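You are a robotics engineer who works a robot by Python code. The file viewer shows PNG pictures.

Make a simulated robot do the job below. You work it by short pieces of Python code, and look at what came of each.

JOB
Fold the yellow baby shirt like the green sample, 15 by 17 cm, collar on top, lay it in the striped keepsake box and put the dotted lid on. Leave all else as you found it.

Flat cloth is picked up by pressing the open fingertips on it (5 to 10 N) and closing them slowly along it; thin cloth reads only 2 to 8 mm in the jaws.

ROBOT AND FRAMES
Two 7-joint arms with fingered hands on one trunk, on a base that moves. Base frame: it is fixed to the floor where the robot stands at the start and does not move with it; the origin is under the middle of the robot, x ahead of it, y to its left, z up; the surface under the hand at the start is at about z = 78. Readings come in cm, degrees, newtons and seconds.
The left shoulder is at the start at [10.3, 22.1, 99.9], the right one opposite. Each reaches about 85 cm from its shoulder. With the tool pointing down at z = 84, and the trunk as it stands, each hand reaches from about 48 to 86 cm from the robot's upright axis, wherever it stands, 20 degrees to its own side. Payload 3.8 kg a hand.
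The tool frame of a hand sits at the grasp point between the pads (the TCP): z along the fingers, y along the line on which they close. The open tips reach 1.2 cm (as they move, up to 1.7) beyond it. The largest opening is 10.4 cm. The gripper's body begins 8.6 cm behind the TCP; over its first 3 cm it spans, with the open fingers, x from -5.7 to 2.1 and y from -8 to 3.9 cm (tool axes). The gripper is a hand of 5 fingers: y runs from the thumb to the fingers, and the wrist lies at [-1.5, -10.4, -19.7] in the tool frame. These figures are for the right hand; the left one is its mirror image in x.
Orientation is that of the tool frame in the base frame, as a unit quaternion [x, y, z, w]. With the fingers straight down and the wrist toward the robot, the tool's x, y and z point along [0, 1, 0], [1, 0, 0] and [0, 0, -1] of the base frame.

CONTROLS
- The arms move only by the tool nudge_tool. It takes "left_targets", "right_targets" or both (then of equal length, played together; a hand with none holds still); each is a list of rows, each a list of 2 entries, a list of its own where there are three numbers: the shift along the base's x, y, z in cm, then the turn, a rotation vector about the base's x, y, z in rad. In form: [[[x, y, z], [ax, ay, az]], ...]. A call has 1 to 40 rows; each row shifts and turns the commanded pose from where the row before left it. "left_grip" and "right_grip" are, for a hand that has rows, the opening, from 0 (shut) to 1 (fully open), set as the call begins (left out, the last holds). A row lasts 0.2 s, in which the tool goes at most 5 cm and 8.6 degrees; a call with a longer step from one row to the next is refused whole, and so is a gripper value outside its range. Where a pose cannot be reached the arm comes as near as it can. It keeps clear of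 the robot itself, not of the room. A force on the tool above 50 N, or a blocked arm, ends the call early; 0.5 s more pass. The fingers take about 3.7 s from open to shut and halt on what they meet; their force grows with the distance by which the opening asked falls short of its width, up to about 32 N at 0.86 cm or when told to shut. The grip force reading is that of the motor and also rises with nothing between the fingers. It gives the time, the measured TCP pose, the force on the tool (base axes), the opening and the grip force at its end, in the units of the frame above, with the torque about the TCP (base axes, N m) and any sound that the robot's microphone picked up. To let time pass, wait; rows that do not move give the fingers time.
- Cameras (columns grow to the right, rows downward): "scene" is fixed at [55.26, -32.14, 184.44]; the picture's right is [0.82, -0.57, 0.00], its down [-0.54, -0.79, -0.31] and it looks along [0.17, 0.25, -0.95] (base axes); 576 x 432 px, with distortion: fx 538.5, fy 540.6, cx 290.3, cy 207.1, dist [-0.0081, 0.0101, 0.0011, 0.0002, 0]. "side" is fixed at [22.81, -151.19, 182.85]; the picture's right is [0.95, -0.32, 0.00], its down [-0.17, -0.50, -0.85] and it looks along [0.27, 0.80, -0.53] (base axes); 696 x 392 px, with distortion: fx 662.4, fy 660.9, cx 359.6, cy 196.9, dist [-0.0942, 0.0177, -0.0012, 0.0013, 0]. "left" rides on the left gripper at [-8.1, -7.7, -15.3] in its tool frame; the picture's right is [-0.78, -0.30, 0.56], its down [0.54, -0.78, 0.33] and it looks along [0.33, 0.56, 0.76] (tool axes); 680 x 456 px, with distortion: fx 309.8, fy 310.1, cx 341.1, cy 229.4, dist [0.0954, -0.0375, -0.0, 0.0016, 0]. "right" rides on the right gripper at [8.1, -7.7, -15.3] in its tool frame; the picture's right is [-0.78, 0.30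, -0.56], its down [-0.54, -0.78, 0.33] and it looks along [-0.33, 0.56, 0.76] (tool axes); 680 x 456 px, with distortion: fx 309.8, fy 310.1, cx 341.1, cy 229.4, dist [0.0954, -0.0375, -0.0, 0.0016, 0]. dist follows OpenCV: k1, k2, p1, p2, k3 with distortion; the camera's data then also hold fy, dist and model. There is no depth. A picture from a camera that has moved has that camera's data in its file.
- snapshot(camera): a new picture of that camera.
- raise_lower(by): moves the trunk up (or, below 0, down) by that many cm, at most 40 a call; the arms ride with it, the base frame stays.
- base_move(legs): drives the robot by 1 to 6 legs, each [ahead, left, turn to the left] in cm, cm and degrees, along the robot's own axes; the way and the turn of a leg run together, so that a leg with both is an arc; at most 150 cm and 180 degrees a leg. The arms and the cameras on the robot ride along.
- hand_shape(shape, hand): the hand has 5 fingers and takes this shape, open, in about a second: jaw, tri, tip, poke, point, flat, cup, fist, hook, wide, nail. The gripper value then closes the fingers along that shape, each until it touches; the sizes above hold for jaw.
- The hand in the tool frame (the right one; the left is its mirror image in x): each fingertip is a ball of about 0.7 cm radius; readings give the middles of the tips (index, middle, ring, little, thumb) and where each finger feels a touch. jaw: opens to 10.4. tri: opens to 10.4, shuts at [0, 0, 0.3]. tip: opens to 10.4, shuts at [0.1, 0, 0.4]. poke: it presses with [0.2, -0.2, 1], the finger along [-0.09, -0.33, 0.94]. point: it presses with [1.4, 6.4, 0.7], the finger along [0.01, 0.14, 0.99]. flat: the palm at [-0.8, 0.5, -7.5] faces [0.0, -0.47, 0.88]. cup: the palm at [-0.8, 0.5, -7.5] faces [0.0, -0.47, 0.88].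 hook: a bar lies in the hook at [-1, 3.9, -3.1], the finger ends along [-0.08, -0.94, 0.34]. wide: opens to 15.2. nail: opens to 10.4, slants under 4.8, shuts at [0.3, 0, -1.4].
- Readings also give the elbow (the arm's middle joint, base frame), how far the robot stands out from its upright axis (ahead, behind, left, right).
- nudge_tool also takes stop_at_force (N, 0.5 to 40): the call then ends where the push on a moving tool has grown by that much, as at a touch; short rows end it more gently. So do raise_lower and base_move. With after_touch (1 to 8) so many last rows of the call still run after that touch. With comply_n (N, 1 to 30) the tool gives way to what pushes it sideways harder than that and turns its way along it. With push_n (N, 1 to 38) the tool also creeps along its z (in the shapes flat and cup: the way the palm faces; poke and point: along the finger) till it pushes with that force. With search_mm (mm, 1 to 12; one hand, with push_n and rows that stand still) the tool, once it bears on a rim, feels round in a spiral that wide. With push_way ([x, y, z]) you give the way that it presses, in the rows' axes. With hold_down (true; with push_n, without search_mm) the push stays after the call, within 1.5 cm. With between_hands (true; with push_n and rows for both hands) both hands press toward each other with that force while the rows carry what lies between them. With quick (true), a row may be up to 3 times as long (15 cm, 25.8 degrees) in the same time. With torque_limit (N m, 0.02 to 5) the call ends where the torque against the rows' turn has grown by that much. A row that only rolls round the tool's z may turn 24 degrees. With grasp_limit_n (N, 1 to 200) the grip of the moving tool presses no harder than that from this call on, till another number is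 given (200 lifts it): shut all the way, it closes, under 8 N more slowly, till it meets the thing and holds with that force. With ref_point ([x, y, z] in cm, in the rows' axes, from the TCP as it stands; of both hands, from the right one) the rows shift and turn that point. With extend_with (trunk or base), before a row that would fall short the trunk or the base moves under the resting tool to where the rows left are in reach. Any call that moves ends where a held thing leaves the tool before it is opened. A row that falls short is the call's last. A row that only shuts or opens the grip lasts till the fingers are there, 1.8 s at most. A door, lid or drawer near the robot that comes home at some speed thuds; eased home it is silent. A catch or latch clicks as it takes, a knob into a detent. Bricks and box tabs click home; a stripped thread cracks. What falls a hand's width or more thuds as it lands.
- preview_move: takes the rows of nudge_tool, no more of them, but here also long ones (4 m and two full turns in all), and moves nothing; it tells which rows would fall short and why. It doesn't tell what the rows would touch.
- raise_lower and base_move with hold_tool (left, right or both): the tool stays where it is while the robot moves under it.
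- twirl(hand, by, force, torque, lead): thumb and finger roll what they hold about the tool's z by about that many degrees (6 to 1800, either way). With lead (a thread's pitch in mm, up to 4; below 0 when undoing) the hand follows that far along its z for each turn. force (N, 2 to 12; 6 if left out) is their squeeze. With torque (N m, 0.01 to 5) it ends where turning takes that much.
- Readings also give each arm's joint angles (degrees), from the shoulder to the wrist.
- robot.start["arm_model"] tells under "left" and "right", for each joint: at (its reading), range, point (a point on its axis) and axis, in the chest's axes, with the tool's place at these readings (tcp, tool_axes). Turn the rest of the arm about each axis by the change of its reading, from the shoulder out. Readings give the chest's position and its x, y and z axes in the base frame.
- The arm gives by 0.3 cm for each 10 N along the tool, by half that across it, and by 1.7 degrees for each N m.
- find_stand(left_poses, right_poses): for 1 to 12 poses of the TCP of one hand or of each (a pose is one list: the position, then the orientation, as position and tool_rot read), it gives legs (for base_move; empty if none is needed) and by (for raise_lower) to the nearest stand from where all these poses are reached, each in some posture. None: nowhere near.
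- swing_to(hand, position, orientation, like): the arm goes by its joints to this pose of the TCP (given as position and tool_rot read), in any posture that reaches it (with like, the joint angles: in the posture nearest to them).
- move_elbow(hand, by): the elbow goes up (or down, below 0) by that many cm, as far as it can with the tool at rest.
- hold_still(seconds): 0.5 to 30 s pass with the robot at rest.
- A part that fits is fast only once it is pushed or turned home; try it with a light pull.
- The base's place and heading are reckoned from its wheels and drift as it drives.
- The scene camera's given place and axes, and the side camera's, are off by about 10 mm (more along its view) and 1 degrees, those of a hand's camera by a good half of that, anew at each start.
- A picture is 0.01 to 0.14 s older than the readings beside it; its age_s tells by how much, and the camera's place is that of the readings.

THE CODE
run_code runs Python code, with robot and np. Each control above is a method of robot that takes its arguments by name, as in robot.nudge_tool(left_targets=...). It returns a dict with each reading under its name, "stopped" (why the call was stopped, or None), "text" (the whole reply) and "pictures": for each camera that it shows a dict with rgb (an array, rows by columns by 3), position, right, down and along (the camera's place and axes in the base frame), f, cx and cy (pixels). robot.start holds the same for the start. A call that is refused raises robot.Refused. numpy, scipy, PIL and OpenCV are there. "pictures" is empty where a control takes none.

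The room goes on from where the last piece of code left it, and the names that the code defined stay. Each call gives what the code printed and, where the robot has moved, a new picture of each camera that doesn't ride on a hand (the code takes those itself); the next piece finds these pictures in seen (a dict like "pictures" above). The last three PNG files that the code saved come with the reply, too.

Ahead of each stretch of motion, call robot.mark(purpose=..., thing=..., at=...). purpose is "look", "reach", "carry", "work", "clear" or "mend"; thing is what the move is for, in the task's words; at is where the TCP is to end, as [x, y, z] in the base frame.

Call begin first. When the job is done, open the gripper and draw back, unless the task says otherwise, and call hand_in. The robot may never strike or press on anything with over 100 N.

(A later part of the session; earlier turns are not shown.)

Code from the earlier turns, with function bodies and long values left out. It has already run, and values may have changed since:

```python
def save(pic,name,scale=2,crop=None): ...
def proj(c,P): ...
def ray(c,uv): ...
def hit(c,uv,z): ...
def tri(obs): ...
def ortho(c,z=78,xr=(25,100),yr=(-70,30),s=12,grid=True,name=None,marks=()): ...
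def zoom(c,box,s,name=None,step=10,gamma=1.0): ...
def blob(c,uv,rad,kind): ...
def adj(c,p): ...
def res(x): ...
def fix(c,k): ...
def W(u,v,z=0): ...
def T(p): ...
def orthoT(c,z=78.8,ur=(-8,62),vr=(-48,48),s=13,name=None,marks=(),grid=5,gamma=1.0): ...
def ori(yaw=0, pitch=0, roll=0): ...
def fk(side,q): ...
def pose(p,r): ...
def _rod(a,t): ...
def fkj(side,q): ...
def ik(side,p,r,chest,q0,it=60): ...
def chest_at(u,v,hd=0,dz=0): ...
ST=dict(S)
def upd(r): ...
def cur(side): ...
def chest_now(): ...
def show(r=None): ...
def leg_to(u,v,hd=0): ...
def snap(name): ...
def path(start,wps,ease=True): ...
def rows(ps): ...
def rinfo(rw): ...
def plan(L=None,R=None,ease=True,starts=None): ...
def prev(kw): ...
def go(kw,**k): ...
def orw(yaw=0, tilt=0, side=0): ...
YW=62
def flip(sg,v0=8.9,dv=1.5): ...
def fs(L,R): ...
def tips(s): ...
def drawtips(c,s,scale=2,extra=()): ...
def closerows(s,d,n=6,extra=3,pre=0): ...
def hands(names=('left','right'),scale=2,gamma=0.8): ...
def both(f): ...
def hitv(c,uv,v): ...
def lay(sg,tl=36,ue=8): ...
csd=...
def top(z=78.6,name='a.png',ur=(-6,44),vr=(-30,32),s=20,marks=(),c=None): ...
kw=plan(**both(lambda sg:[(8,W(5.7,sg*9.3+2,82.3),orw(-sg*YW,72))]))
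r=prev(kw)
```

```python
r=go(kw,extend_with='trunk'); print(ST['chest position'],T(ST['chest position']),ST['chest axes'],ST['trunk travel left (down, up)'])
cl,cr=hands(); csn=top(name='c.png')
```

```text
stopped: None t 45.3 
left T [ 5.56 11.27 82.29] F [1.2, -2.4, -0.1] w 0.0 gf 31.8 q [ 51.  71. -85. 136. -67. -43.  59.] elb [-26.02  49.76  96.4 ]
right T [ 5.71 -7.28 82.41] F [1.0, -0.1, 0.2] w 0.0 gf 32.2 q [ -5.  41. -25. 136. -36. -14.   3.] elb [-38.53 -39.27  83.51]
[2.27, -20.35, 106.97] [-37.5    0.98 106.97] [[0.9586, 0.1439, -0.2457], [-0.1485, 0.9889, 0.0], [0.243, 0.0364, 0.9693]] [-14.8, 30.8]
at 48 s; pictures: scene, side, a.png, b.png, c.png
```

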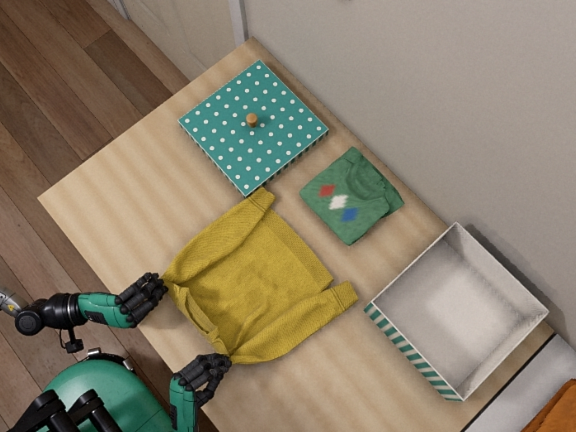

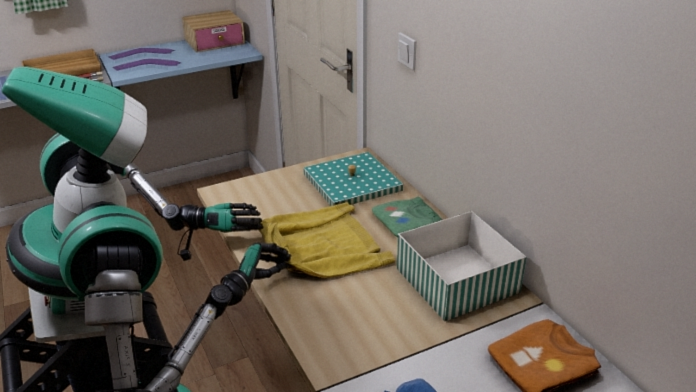

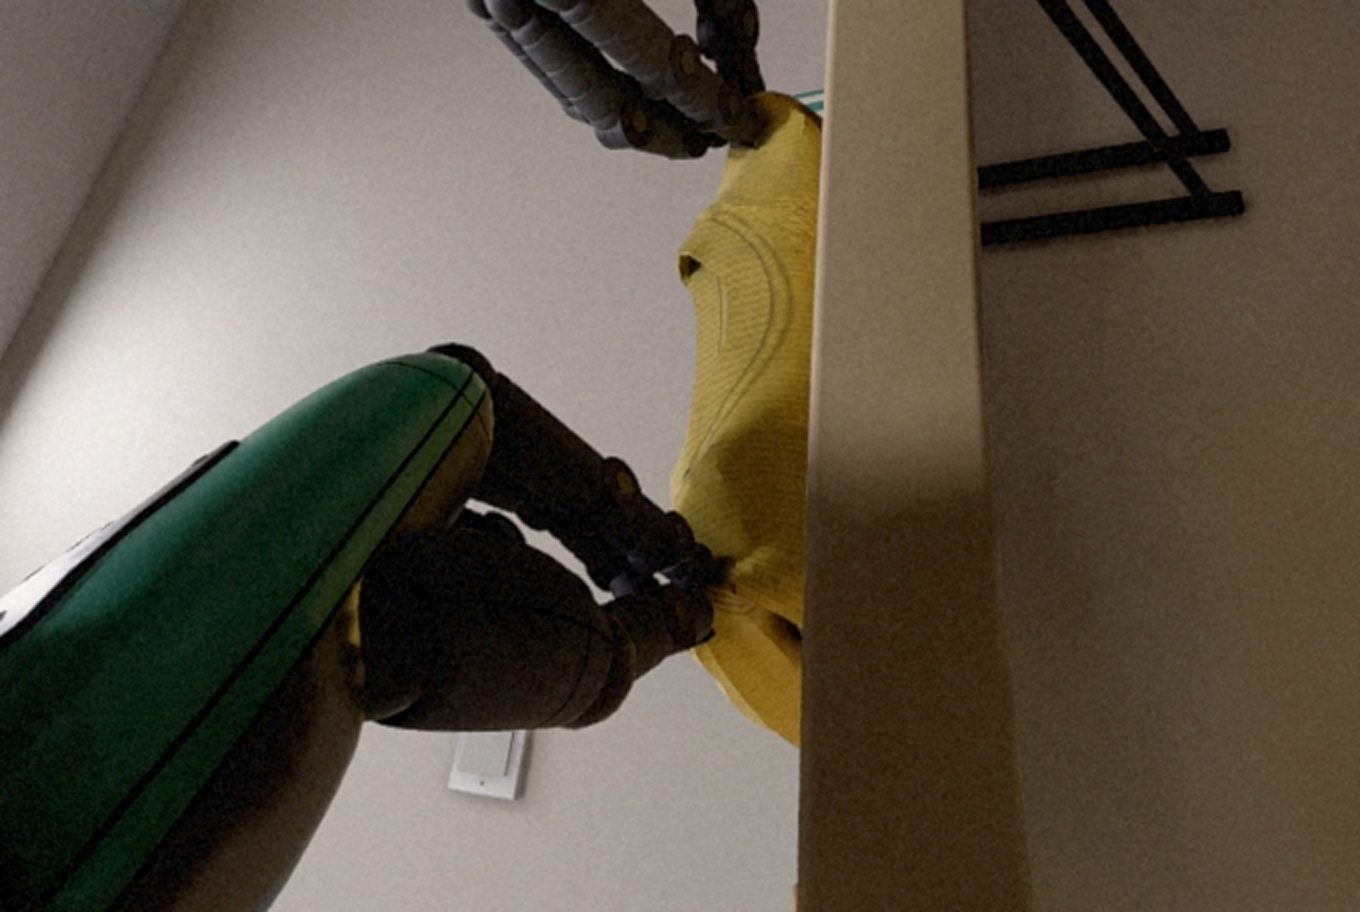

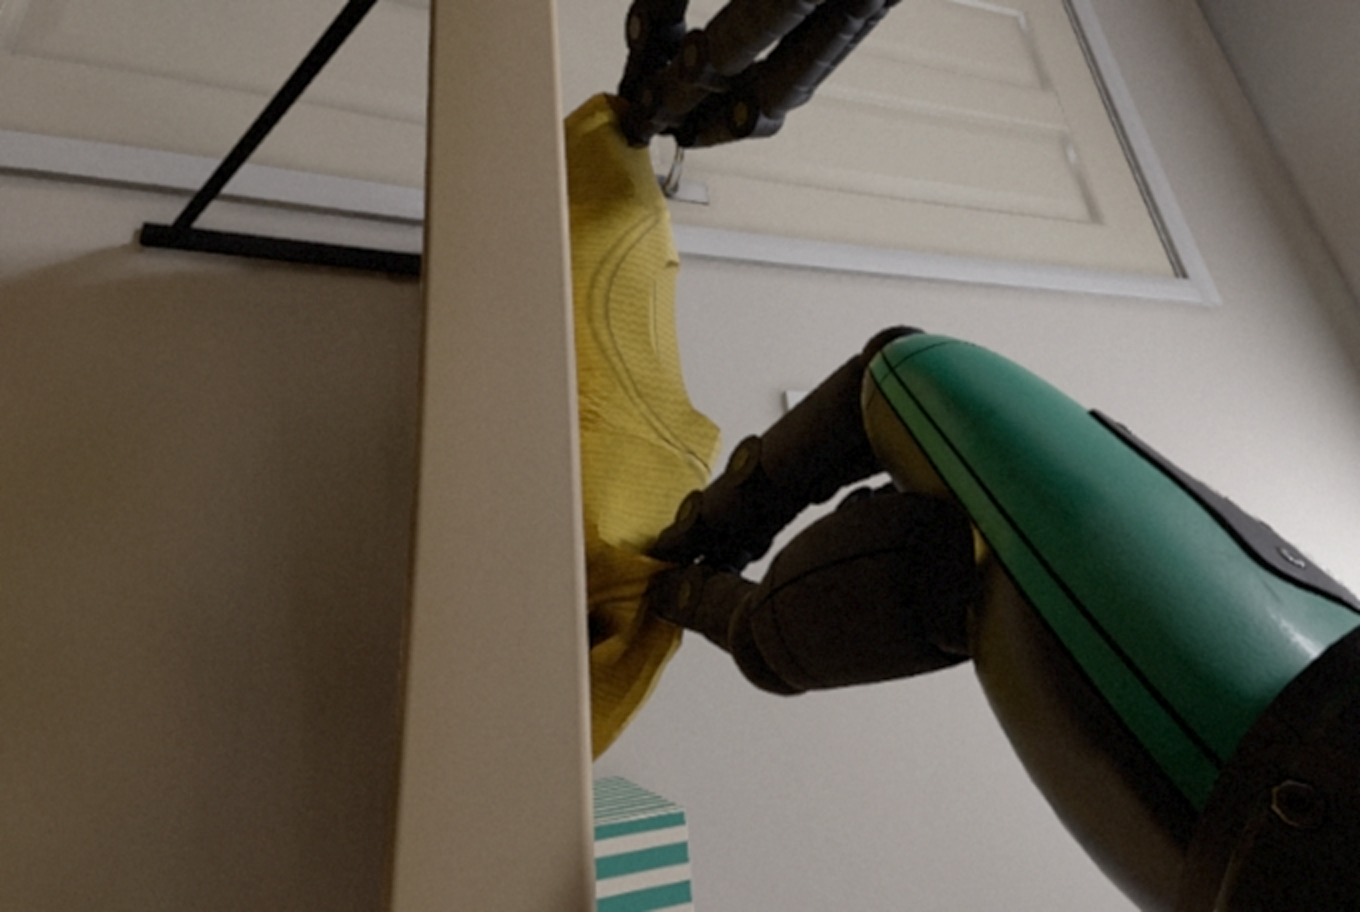

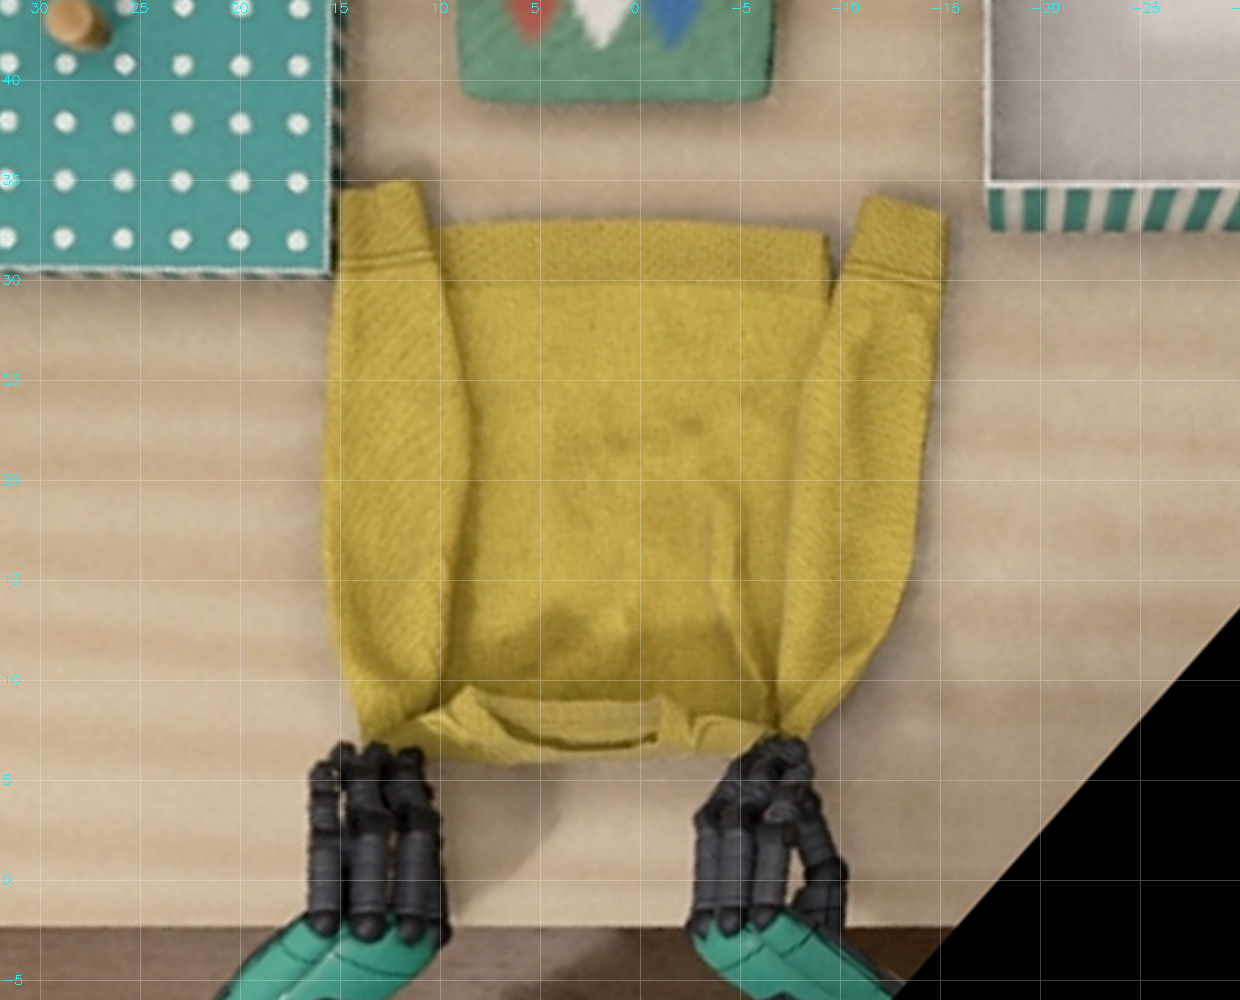

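```python
def rel(sg):
    y=-sg*YW
    return [(3,W(4.8,sg*9.7+2,82.3),orw(y,72)),(7,W(4,sg*15+2,84),orw(y,66)),(16,W(9,sg*19+2,90),orw(-sg*35,15))]
kw=plan(**both(rel)); r=prev(kw)
ch=chest_now()
for s,sg in(('left',1),('right',-1)):
    q=ST[s+'_joint angles']
    for w in path(cur(s),rel(sg))[::2]:
        q,e,pts=ik(s,w[0],w[1],ch,q,it=25); print(s,T(w[0]),np.round(q),round(e,2),T(pts[3]),T(pts[5]))
```

```text
{'left_targets': (16, np.float64(1.8), np.float64(9.0)), 'right_targets': (16, np.float64(1.8), np.float64(9.0))}
left hand would fall short: row 8, 9, 10, 11, 12, 13, 14, 15, 16 (row 8: joint 4 at its end (1 is at the shoulder); short by 0.5 cm and 2.0 degrees; another posture of the arm reaches the last pose; with extend_with the robot looks for a place from which the rows are in reach)
right hand would fall short: row 8, 9, 10, 11, 12, 13, 14, 15, 16 (row 8: joint 4 at its end (1 is at the shoulder); short by 0.8 cm and 3.0 degrees; another posture of the arm reaches the last pose; with extend_with the robot looks for a place from which the rows are in reach)
left fingertips at the last pose, as now bent (base frame): [[45.7, 5.4, 89.6], [46.0, 7.1, 89.9], [46.4, 8.8, 90.4], [47.0, 9.9, 91.9], [44.8, 6.4, 89.6]]
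right fingertips at the last pose, as now bent (base frame): [[51.0, -30.5, 89.5], [52.0, -31.7, 89.7], [52.8, -33.2, 90.3], [53.6, -34.2, 91.8], [50.3, -31.8, 89.5]]
left [ 5.56 11.27 82.29] [ 50.  71. -83. 136. -67. -43.  59.] 0.0 [-26.15  49.72  96.21] [-14.35  21.16  84.82]
left [ 5.12 11.49 82.29] [ 49.  72. -82. 137. -67. -43.  60.] 0.0 [-26.6   49.91  96.39] [-14.76  21.4   84.9 ]
left [ 4.49 12.51 82.47] [ 47.  75. -81. 139. -68. -42.  61.] 0.0 [-27.58  50.52  97.5 ] [-15.34  22.44  85.4 ]
left [ 4.01 15.78 83.45] [ 48.  84. -79. 142. -68. -38.  69.] 0.02 [-29.99  51.85 101.44] [-15.62  25.71  87.48]
left [ 4.26 17.75 84.6 ] [ 50.  91. -76. 142. -59. -32.  71.] 2.57 [-31.61  52.33 104.38] [-14.18  28.56  89.69]
left [ 5.45 19.07 86.23] [ 55.  94. -68. 142. -21. -27.  56.] 4.83 [-32.32  52.42 106.12] [-11.26  29.83  94.67]
left [ 7.03 20.1  88.  ] [ 59.  90. -56. 142.  31. -33.  29.] 1.48 [-30.86  52.31 105.52] [ -8.69  28.36 101.07]
left [ 8.41 20.76 89.42] [ 65.  83. -51. 136.  58. -46.  20.] 0.0 [-28.08  51.83 103.84] [ -5.4   28.   105.46]
left [ 9. 21. 90.] [ 67.  80. -50. 132.  65. -52.  19.] 0.0 [-26.57  51.42 103.09] [ -3.54  28.22 107.06]
right [ 5.71 -7.28 82.41] [ -5.  41. -25. 136. -36. -14.   3.] 0.0 [-38.59 -39.22  83.45] [-14.13 -17.25  85.17]
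right [ 5.06 -7.46 82.33] [ -7.  40. -23. 137. -37. -13.   3.] 0.0 [-39.57 -39.03  83.53] [-14.8  -17.4   85.04]
right [ 4.66 -8.59 82.47] [-10.  42. -21. 138. -37. -12.   5.] 0.0 [-40.25 -39.82  84.38] [-15.18 -18.51  85.36]
right [  4.17 -11.89  83.45] [-15.  51. -12. 142. -31. -13.  10.] 0.1 [-40.4  -43.31  88.03] [-15.45 -21.83  87.45]
right [  4.1  -13.61  84.6 ] [-17.  60.  -5. 142. -22. -17.  15.] 3.5 [-38.83 -46.36  91.96] [-14.36 -24.54  88.91]
right [  5.18 -14.84  86.23] [-10.  75.  -1. 142.  -1. -29.  25.] 6.08 [-34.07 -49.32  97.86] [-11.23 -25.96  93.76]
right [  6.83 -15.93  88.  ] [ 21.  78. -17. 142.  33. -43.  20.] 2.48 [-29.94 -49.45  99.28] [ -8.41 -24.58 100.75]
right [  8.34 -16.7   89.42] [ 39.  69. -22. 137.  53. -59.  15.] 0.0 [-26.25 -47.91  96.56] [ -5.48 -23.96 105.45]
right [  9. -17.  90.] [ 45.  65. -24. 133.  58. -66.  16.] 0.0 [-24.43 -47.11  95.94] [ -3.54 -24.23 107.06]
at 52 s; pictures: scene, side
```

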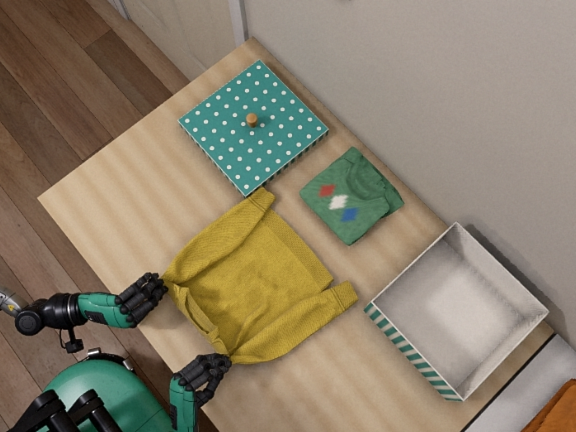

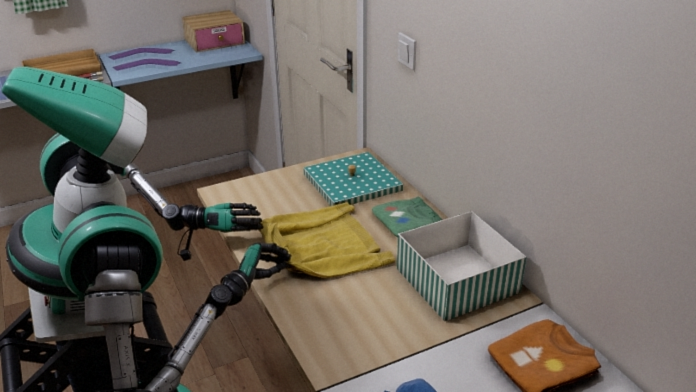

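```python
def rel(sg):
    y=-sg*YW
    return [(3,W(5.0,sg*9.8+2,82.3),orw(y,72)),(7,W(6.3,sg*15.5+2,83.3),orw(y,68)),(12,W(11,sg*19+2,86.3),orw(-sg*50,42)),(18,W(14,sg*20+2,89),orw(-sg*35,12))]
kw=plan(**both(rel)); r=prev(kw)
if 'every row is in reach' in r['text']:
    robot.mark(purpose='clear',thing='yellow baby shirt',at=list(map(float,W(14,-18,89))))
    r=go(kw,left_grip=0.33,right_grip=0.33)
    cl,cr=hands(); csn=top(name='c.png')
```

```text
{'left_targets': (18, np.float64(1.89), np.float64(7.3)), 'right_targets': (18, np.float64(1.87), np.float64(7.3))}
every row is in reach
left fingertips at the last pose, as now bent (base frame): [[50.4, 7.1, 88.6], [50.8, 8.8, 88.8], [51.2, 10.5, 89.3], [51.9, 11.6, 90.8], [49.6, 8.1, 88.7]]
right fingertips at the last pose, as now bent (base frame): [[56.0, -30.8, 88.4], [57.0, -32.0, 88.6], [57.9, -33.4, 89.2], [58.8, -34.4, 90.6], [55.4, -32.0, 88.5]]
stopped: None t 60.8 
left T [14.03 21.95 89.05] F [-0.1, -0.4, 0.4] w 3.3 gf 0.1 q [ 87.  73. -70. 119.  72. -51.  12.] elb [-22.72  50.29 103.69]
right T [ 13.99 -17.94  88.94] F [-0.1, -0.1, -0.1] w 3.66 gf 0.1 q [ 56.  60. -34. 120.  62. -66.   9.] elb [-21.07 -45.6   95.62]
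at 61 s; pictures: scene, side, a.png, b.png, c.png
```

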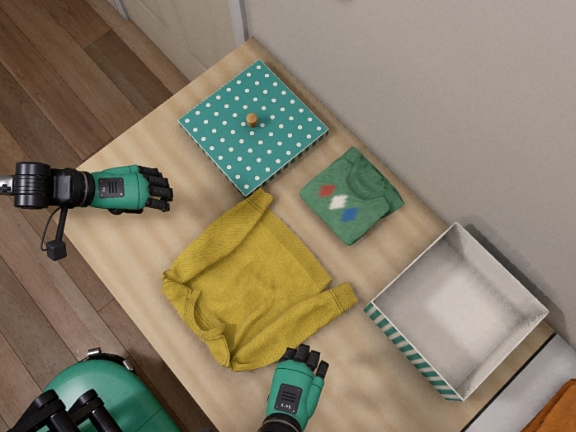

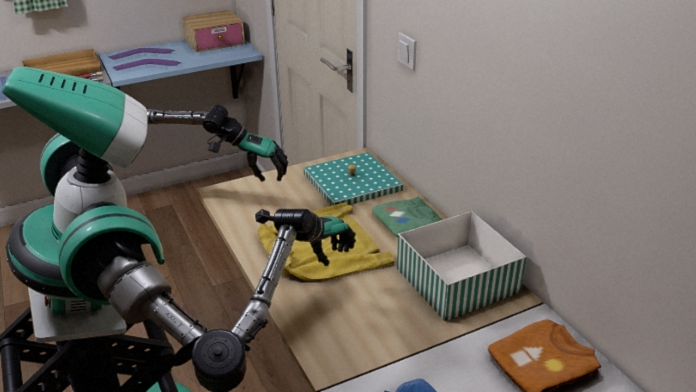

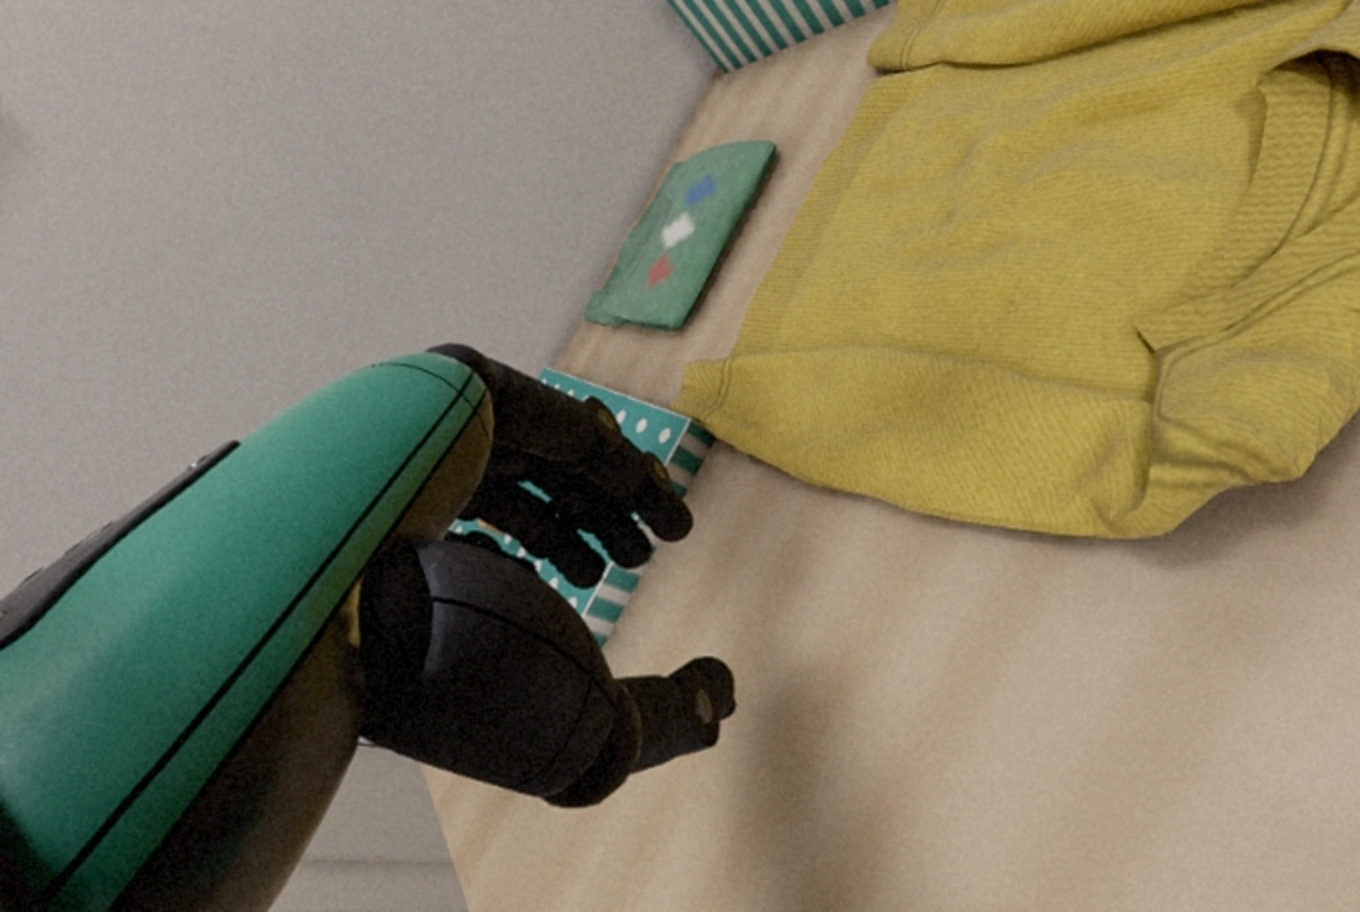

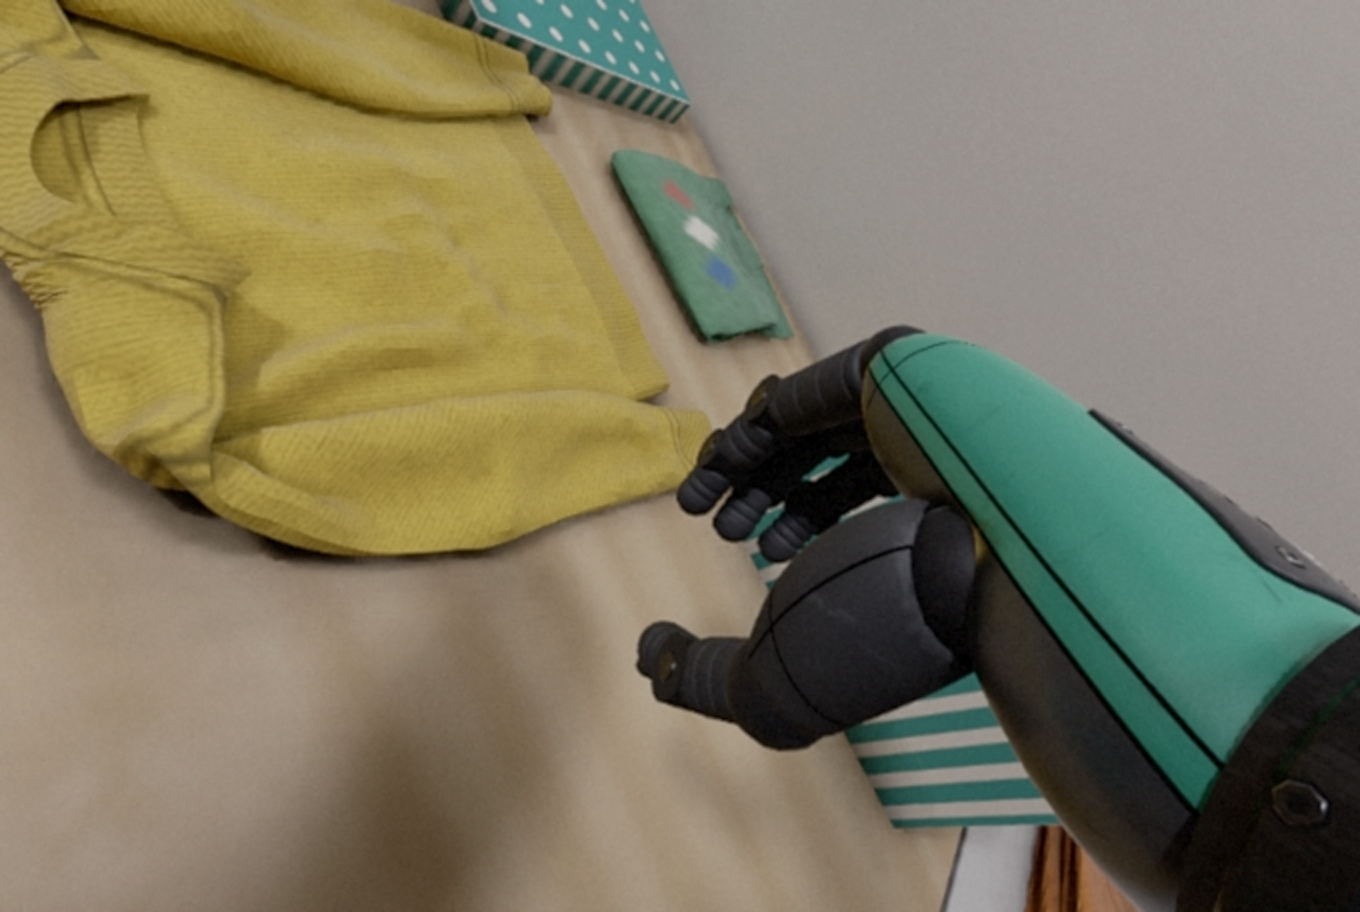

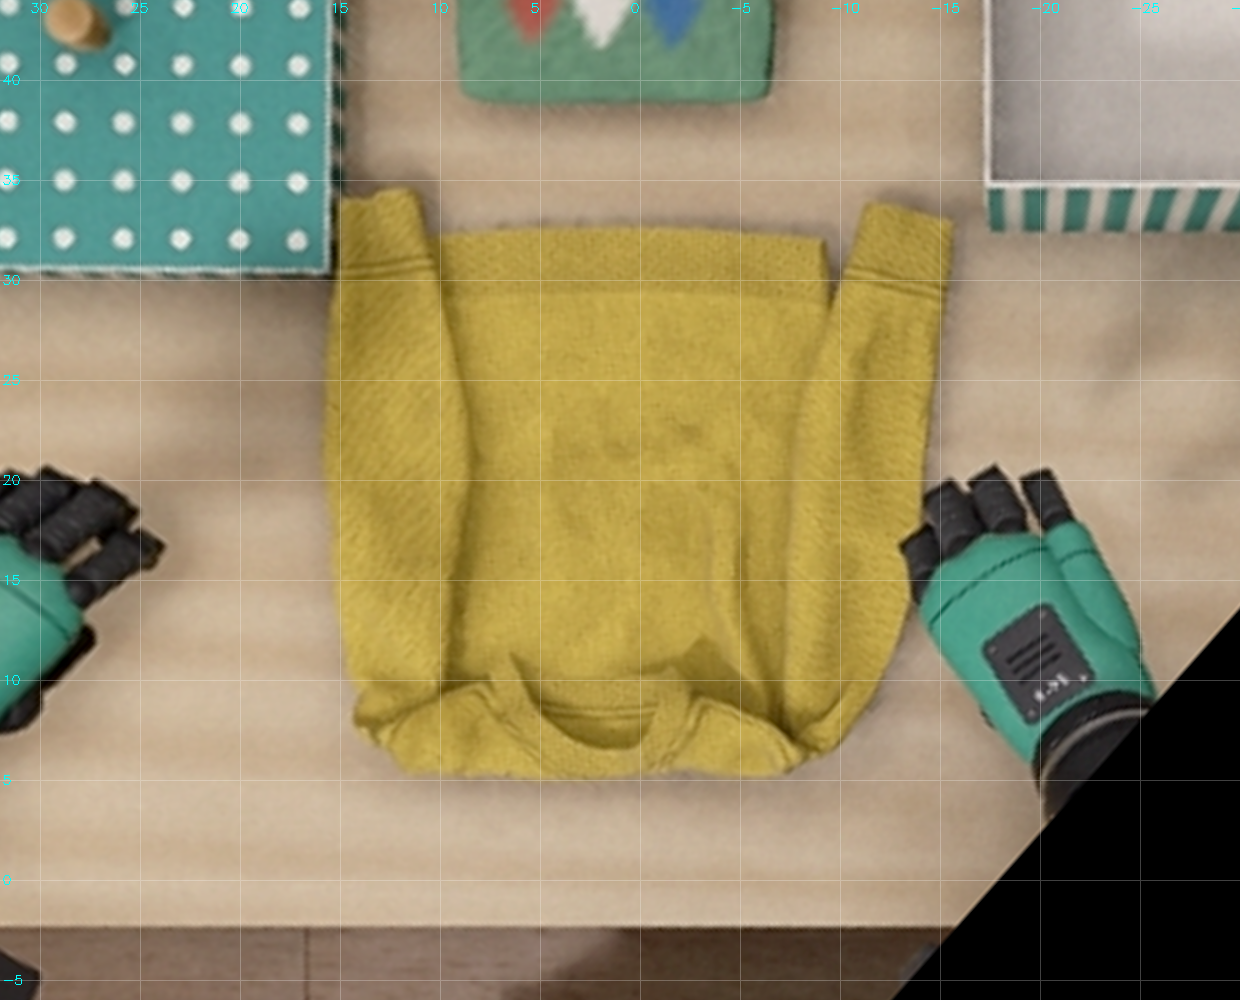

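```python
csd=snap('side')
def p2(x,y): return ((x+0.5)/2-0.5,(y+0.5)/2-0.5)
def osc(X,Y,z=78.6,ur=(-6,44),vr=(-30,32),s=20,c=None): return tuple(proj(c or csn,W(ur[1]-Y/s,vr[1]-X/s,z)))
for nm,ob in dict(
 tipL=[(csn,osc(512,652)),(cl,p2(1136,328)),(cr,p2(148,95))],
 tipR=[(csn,osc(668,664)),(cl,p2(1260,80)),(cr,p2(250,270))],
 hemR=[(csn,osc(823,240)),(cl,p2(872,78)),(cr,p2(668,385))],
 cuffLin=[(csn,osc(416,192)),(cl,p2(686,364)),(cr,p2(551,100))],
 neckfront=[(csn,osc(605,749)),(cr,p2(30,160))],
 ).items():
    P,e=tri(ob); print(nm,T(P),e)
orthoT(cl,z=78.6,ur=(-6,44),vr=(-30,32),s=20,name='a.png',gamma=0.8);orthoT(cr,z=78.6,ur=(-6,44),vr=(-30,32),s=20,name='b.png',gamma=0.8)
zoom(csd,(245,190,410,300),8,'c.png',step=0,gamma=0.8);
```

```text
tipL [11.1   6.46 78.92] [array([-1.7,  0.5]), array([-4.2, -0.4]), array([2. , 3.4])]
tipR [10.54 -1.78 80.63] [array([-1.1,  1.3]), array([-6.7,  2. ]), array([0.2, 1.1])]
hemR [31.55 -9.17 79.37] [array([-1.3,  0.9]), array([-1.9,  2.2]), array([1.9, 1.5])]
cuffLin [34.   11.25 79.81] [array([-1.8, -0.9]), array([ 0.3, -0.6]), array([1.6, 2.8])]
neckfront [ 6.44  1.45 80.96] [array([-1.6,  0.3]), array([6.9, 3.3])]
at 61 s; pictures: a.png, b.png, c.png
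```

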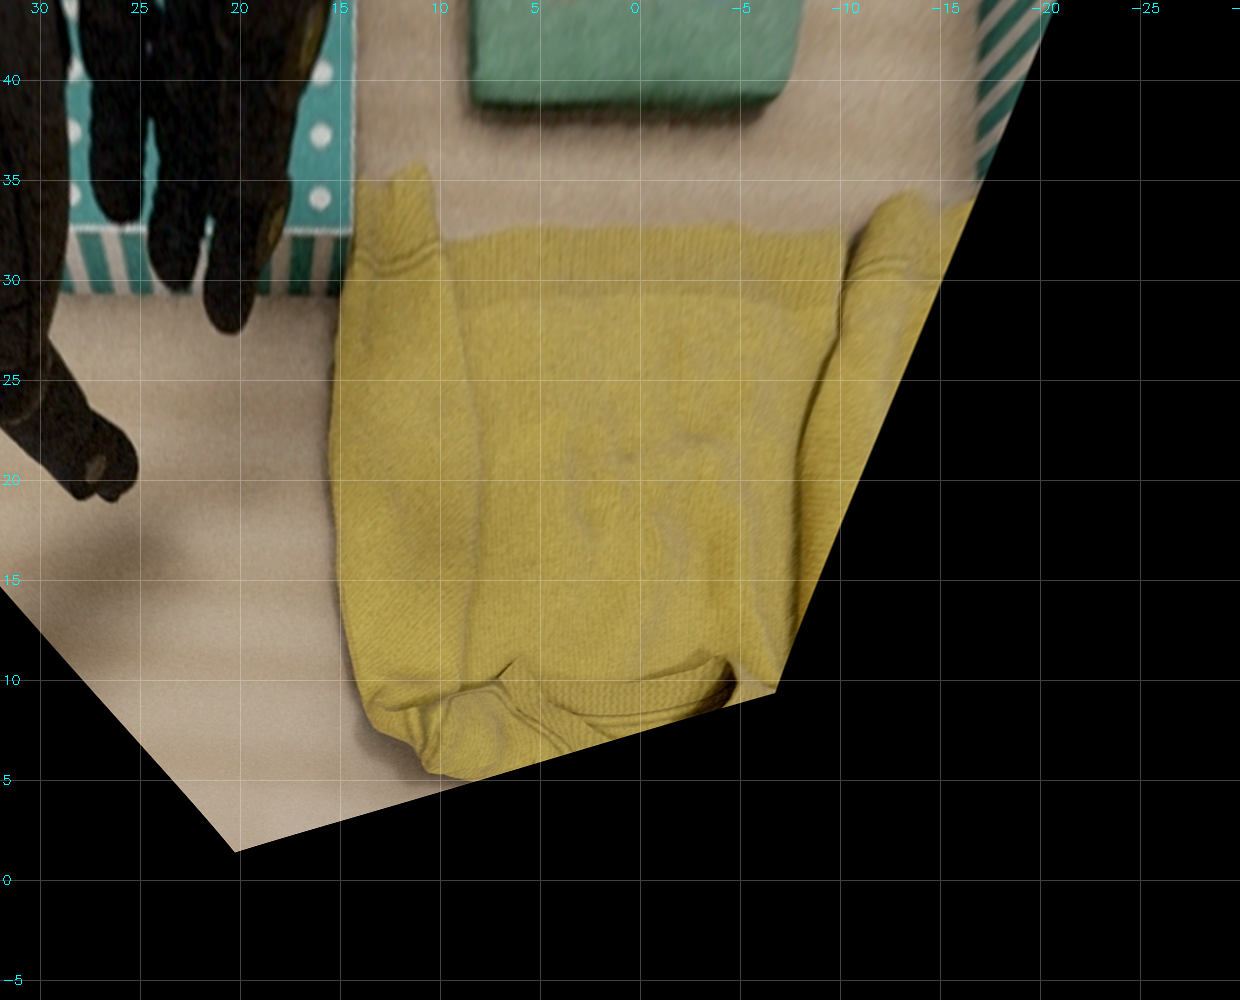

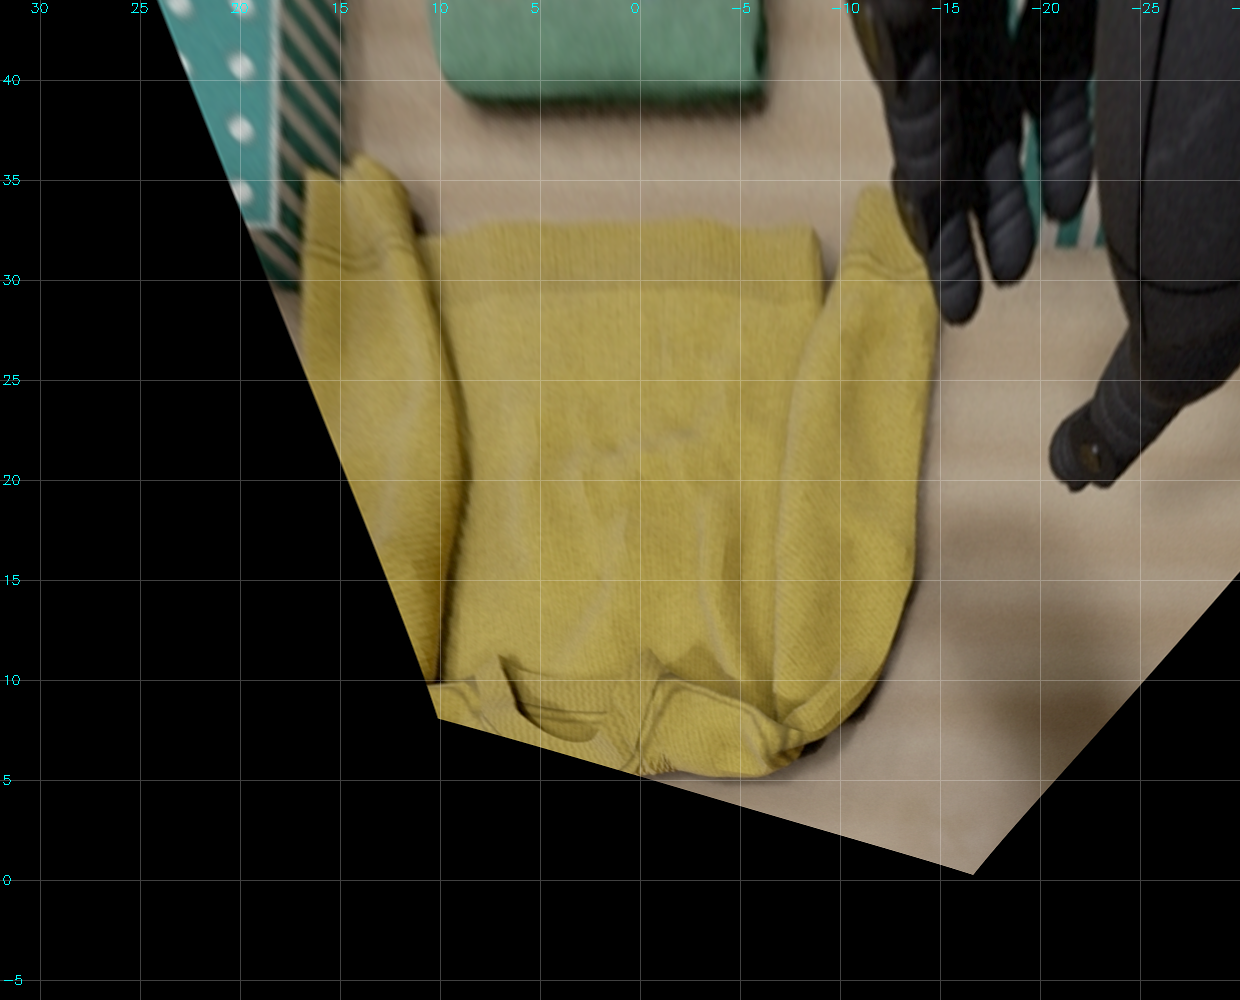

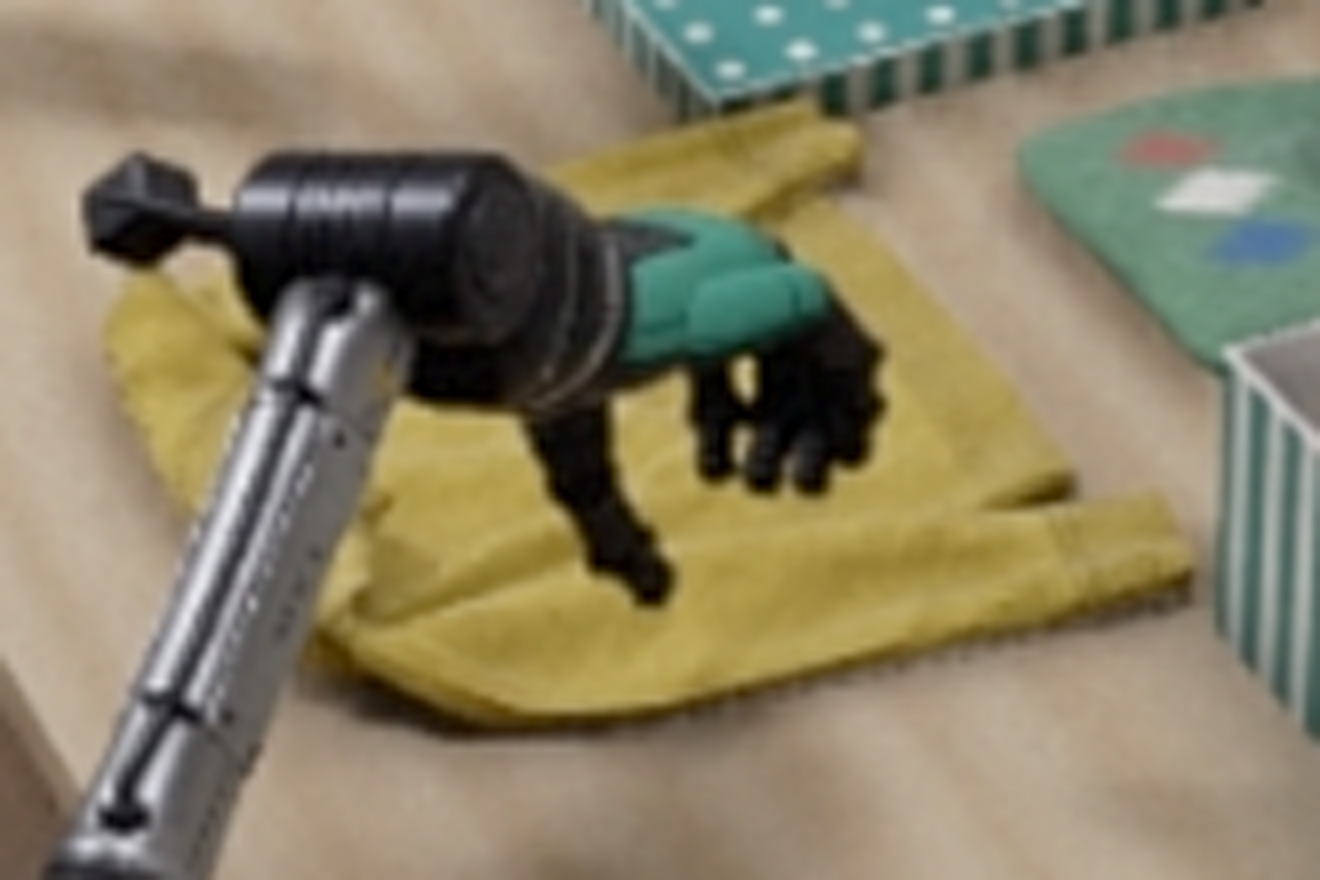

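```python
def tcp_for(side,tip,R_,local): return tip-R_.apply(local)
Rb=orw(10,-20); loc=np.array([-0.25,3.1,0.4])
zb=78.5+0.7
def B(u,v,z,R_=Rb): return tcp_for('right',W(u,v,z),R_,loc)
wp=[(7,B(16,-4,86),orw(18,-10)),(11,B(13.8,2.8,81),Rb),(13,B(12.8,2.8,zb),Rb)]
kw=plan(R=wp); r=prev(kw)
wp2=wp+[(25,B(0.3,2.8,zb-0.2),Rb)]
r=prev(plan(R=wp2))
ch=chest_now(); q=ST['right_joint angles']
for w in path(cur('right'),wp2)[::3]:
    q,e,pts=ik('right',w[0],w[1],ch,q,it=25); print(T(w[0]),np.round(q),round(e,2),T(pts[3]),T(pts[5]))
```

```text
{'right_targets': (13, np.float64(2.65), np.float64(5.3))}
every row is in reach
right fingertips at the last pose, as now bent (base frame): [[51.0, -10.5, 79.5], [51.4, -12.1, 79.4], [52.2, -13.7, 79.6], [53.2, -15.0, 80.6], [46.8, -12.6, 81.2]]
{'right_targets': (25, np.float64(2.65), np.float64(5.3))}
every row is in reach
right fingertips at the last pose, as now bent (base frame): [[38.7, -12.4, 79.3], [39.0, -13.9, 79.2], [39.8, -15.6, 79.4], [40.8, -16.9, 80.4], [34.4, -14.5, 81.0]]
[ 13.99 -17.94  88.94] [ 57.  60. -34. 120.  62. -65.   9.] 0.0 [-21.03 -45.62  95.82] [  2.45 -25.24 106.66]
[ 13.9  -13.89  88.64] [ 65.  51. -42. 117.  57. -76.  20.] 0.0 [-16.85 -42.62  95.07] [  3.83 -20.26 107.57]
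[13.48 -6.36 87.81] [ 80.  38. -58. 108.  58. -86.  39.] 0.0 [-10.56 -37.13  97.36] [  6.62 -11.35 108.51]
[12.28 -0.04 85.25] [ 91.  28. -73.  97.  65. -87.  54.] 0.0 [ -6.98 -32.29 100.71] [  8.39  -3.85 106.95]
[10.54  2.53 81.29] [ 93.  24. -81.  95.  67. -83.  61.] 0.0 [ -6.22 -30.45 101.03] [  7.86  -0.77 103.26]
[ 8.24  2.51 80.56] [ 95.  26. -86. 101.  68. -81.  66.] 0.0 [ -6.43 -31.44 101.89] [  5.56  -0.79 102.53]
[ 4.26  2.51 80.49] [ 98.  29. -89. 109.  68. -81.  73.] 0.0 [ -6.77 -32.63 102.93] [  1.59  -0.79 102.46]
[ 0.21  2.51 80.45] [100.  30. -92. 117.  68. -81.  80.] 0.0 [ -7.   -33.36 103.95] [ -2.46  -0.79 102.42]
[-2.27  2.51 80.44] [102.  31. -95. 122.  69. -81.  85.] 0.0 [ -7.04 -33.56 104.8 ] [ -4.95  -0.79 102.4 ]
at 61 s; pictures: scene, side
```

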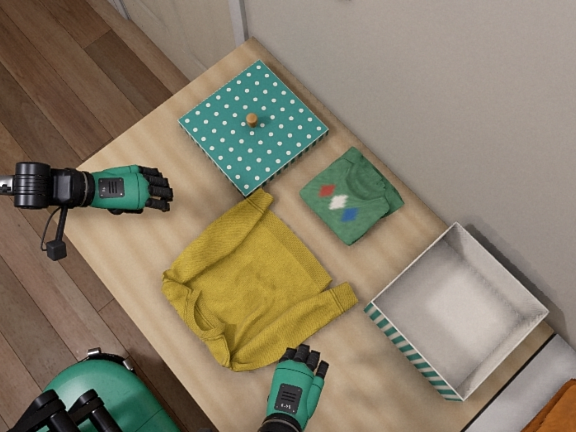

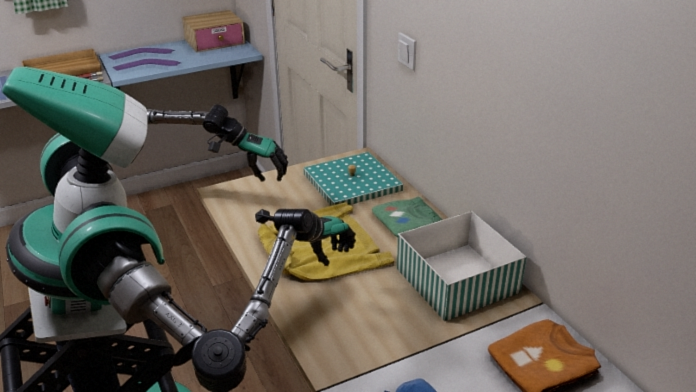

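```python
robot.mark(purpose='mend',thing='yellow baby shirt (stroke the collar flat)',at=list(map(float,B(0.3,2.8,zb))))
kw=plan(R=wp+[(19,B(6.5,2.8,zb-0.1),Rb)]); print(rinfo(kw['right_targets']))
r=go(kw,right_grip=0.46)
cl,cr=hands(); csn=top(name='c.png')
```

```text
(19, np.float64(2.65), np.float64(5.3))
stopped: None t 65.1 
left T [14.03 21.95 89.05] F [-0.2, -0.3, 0.2] w 3.3 gf 0.0 q [ 87.  73. -70. 119.  72. -50.  13.] elb [-22.82  50.31 103.68]
right T [ 3.72  2.47 80.52] F [-0.4, 0.4, 0.0] w 4.8 gf 0.1 q [  67.   21.  -58.  110.   46. -104.   60.] elb [-10.23 -29.13  90.21]
at 66 s; pictures: scene, side, a.png, b.png, c.png
```

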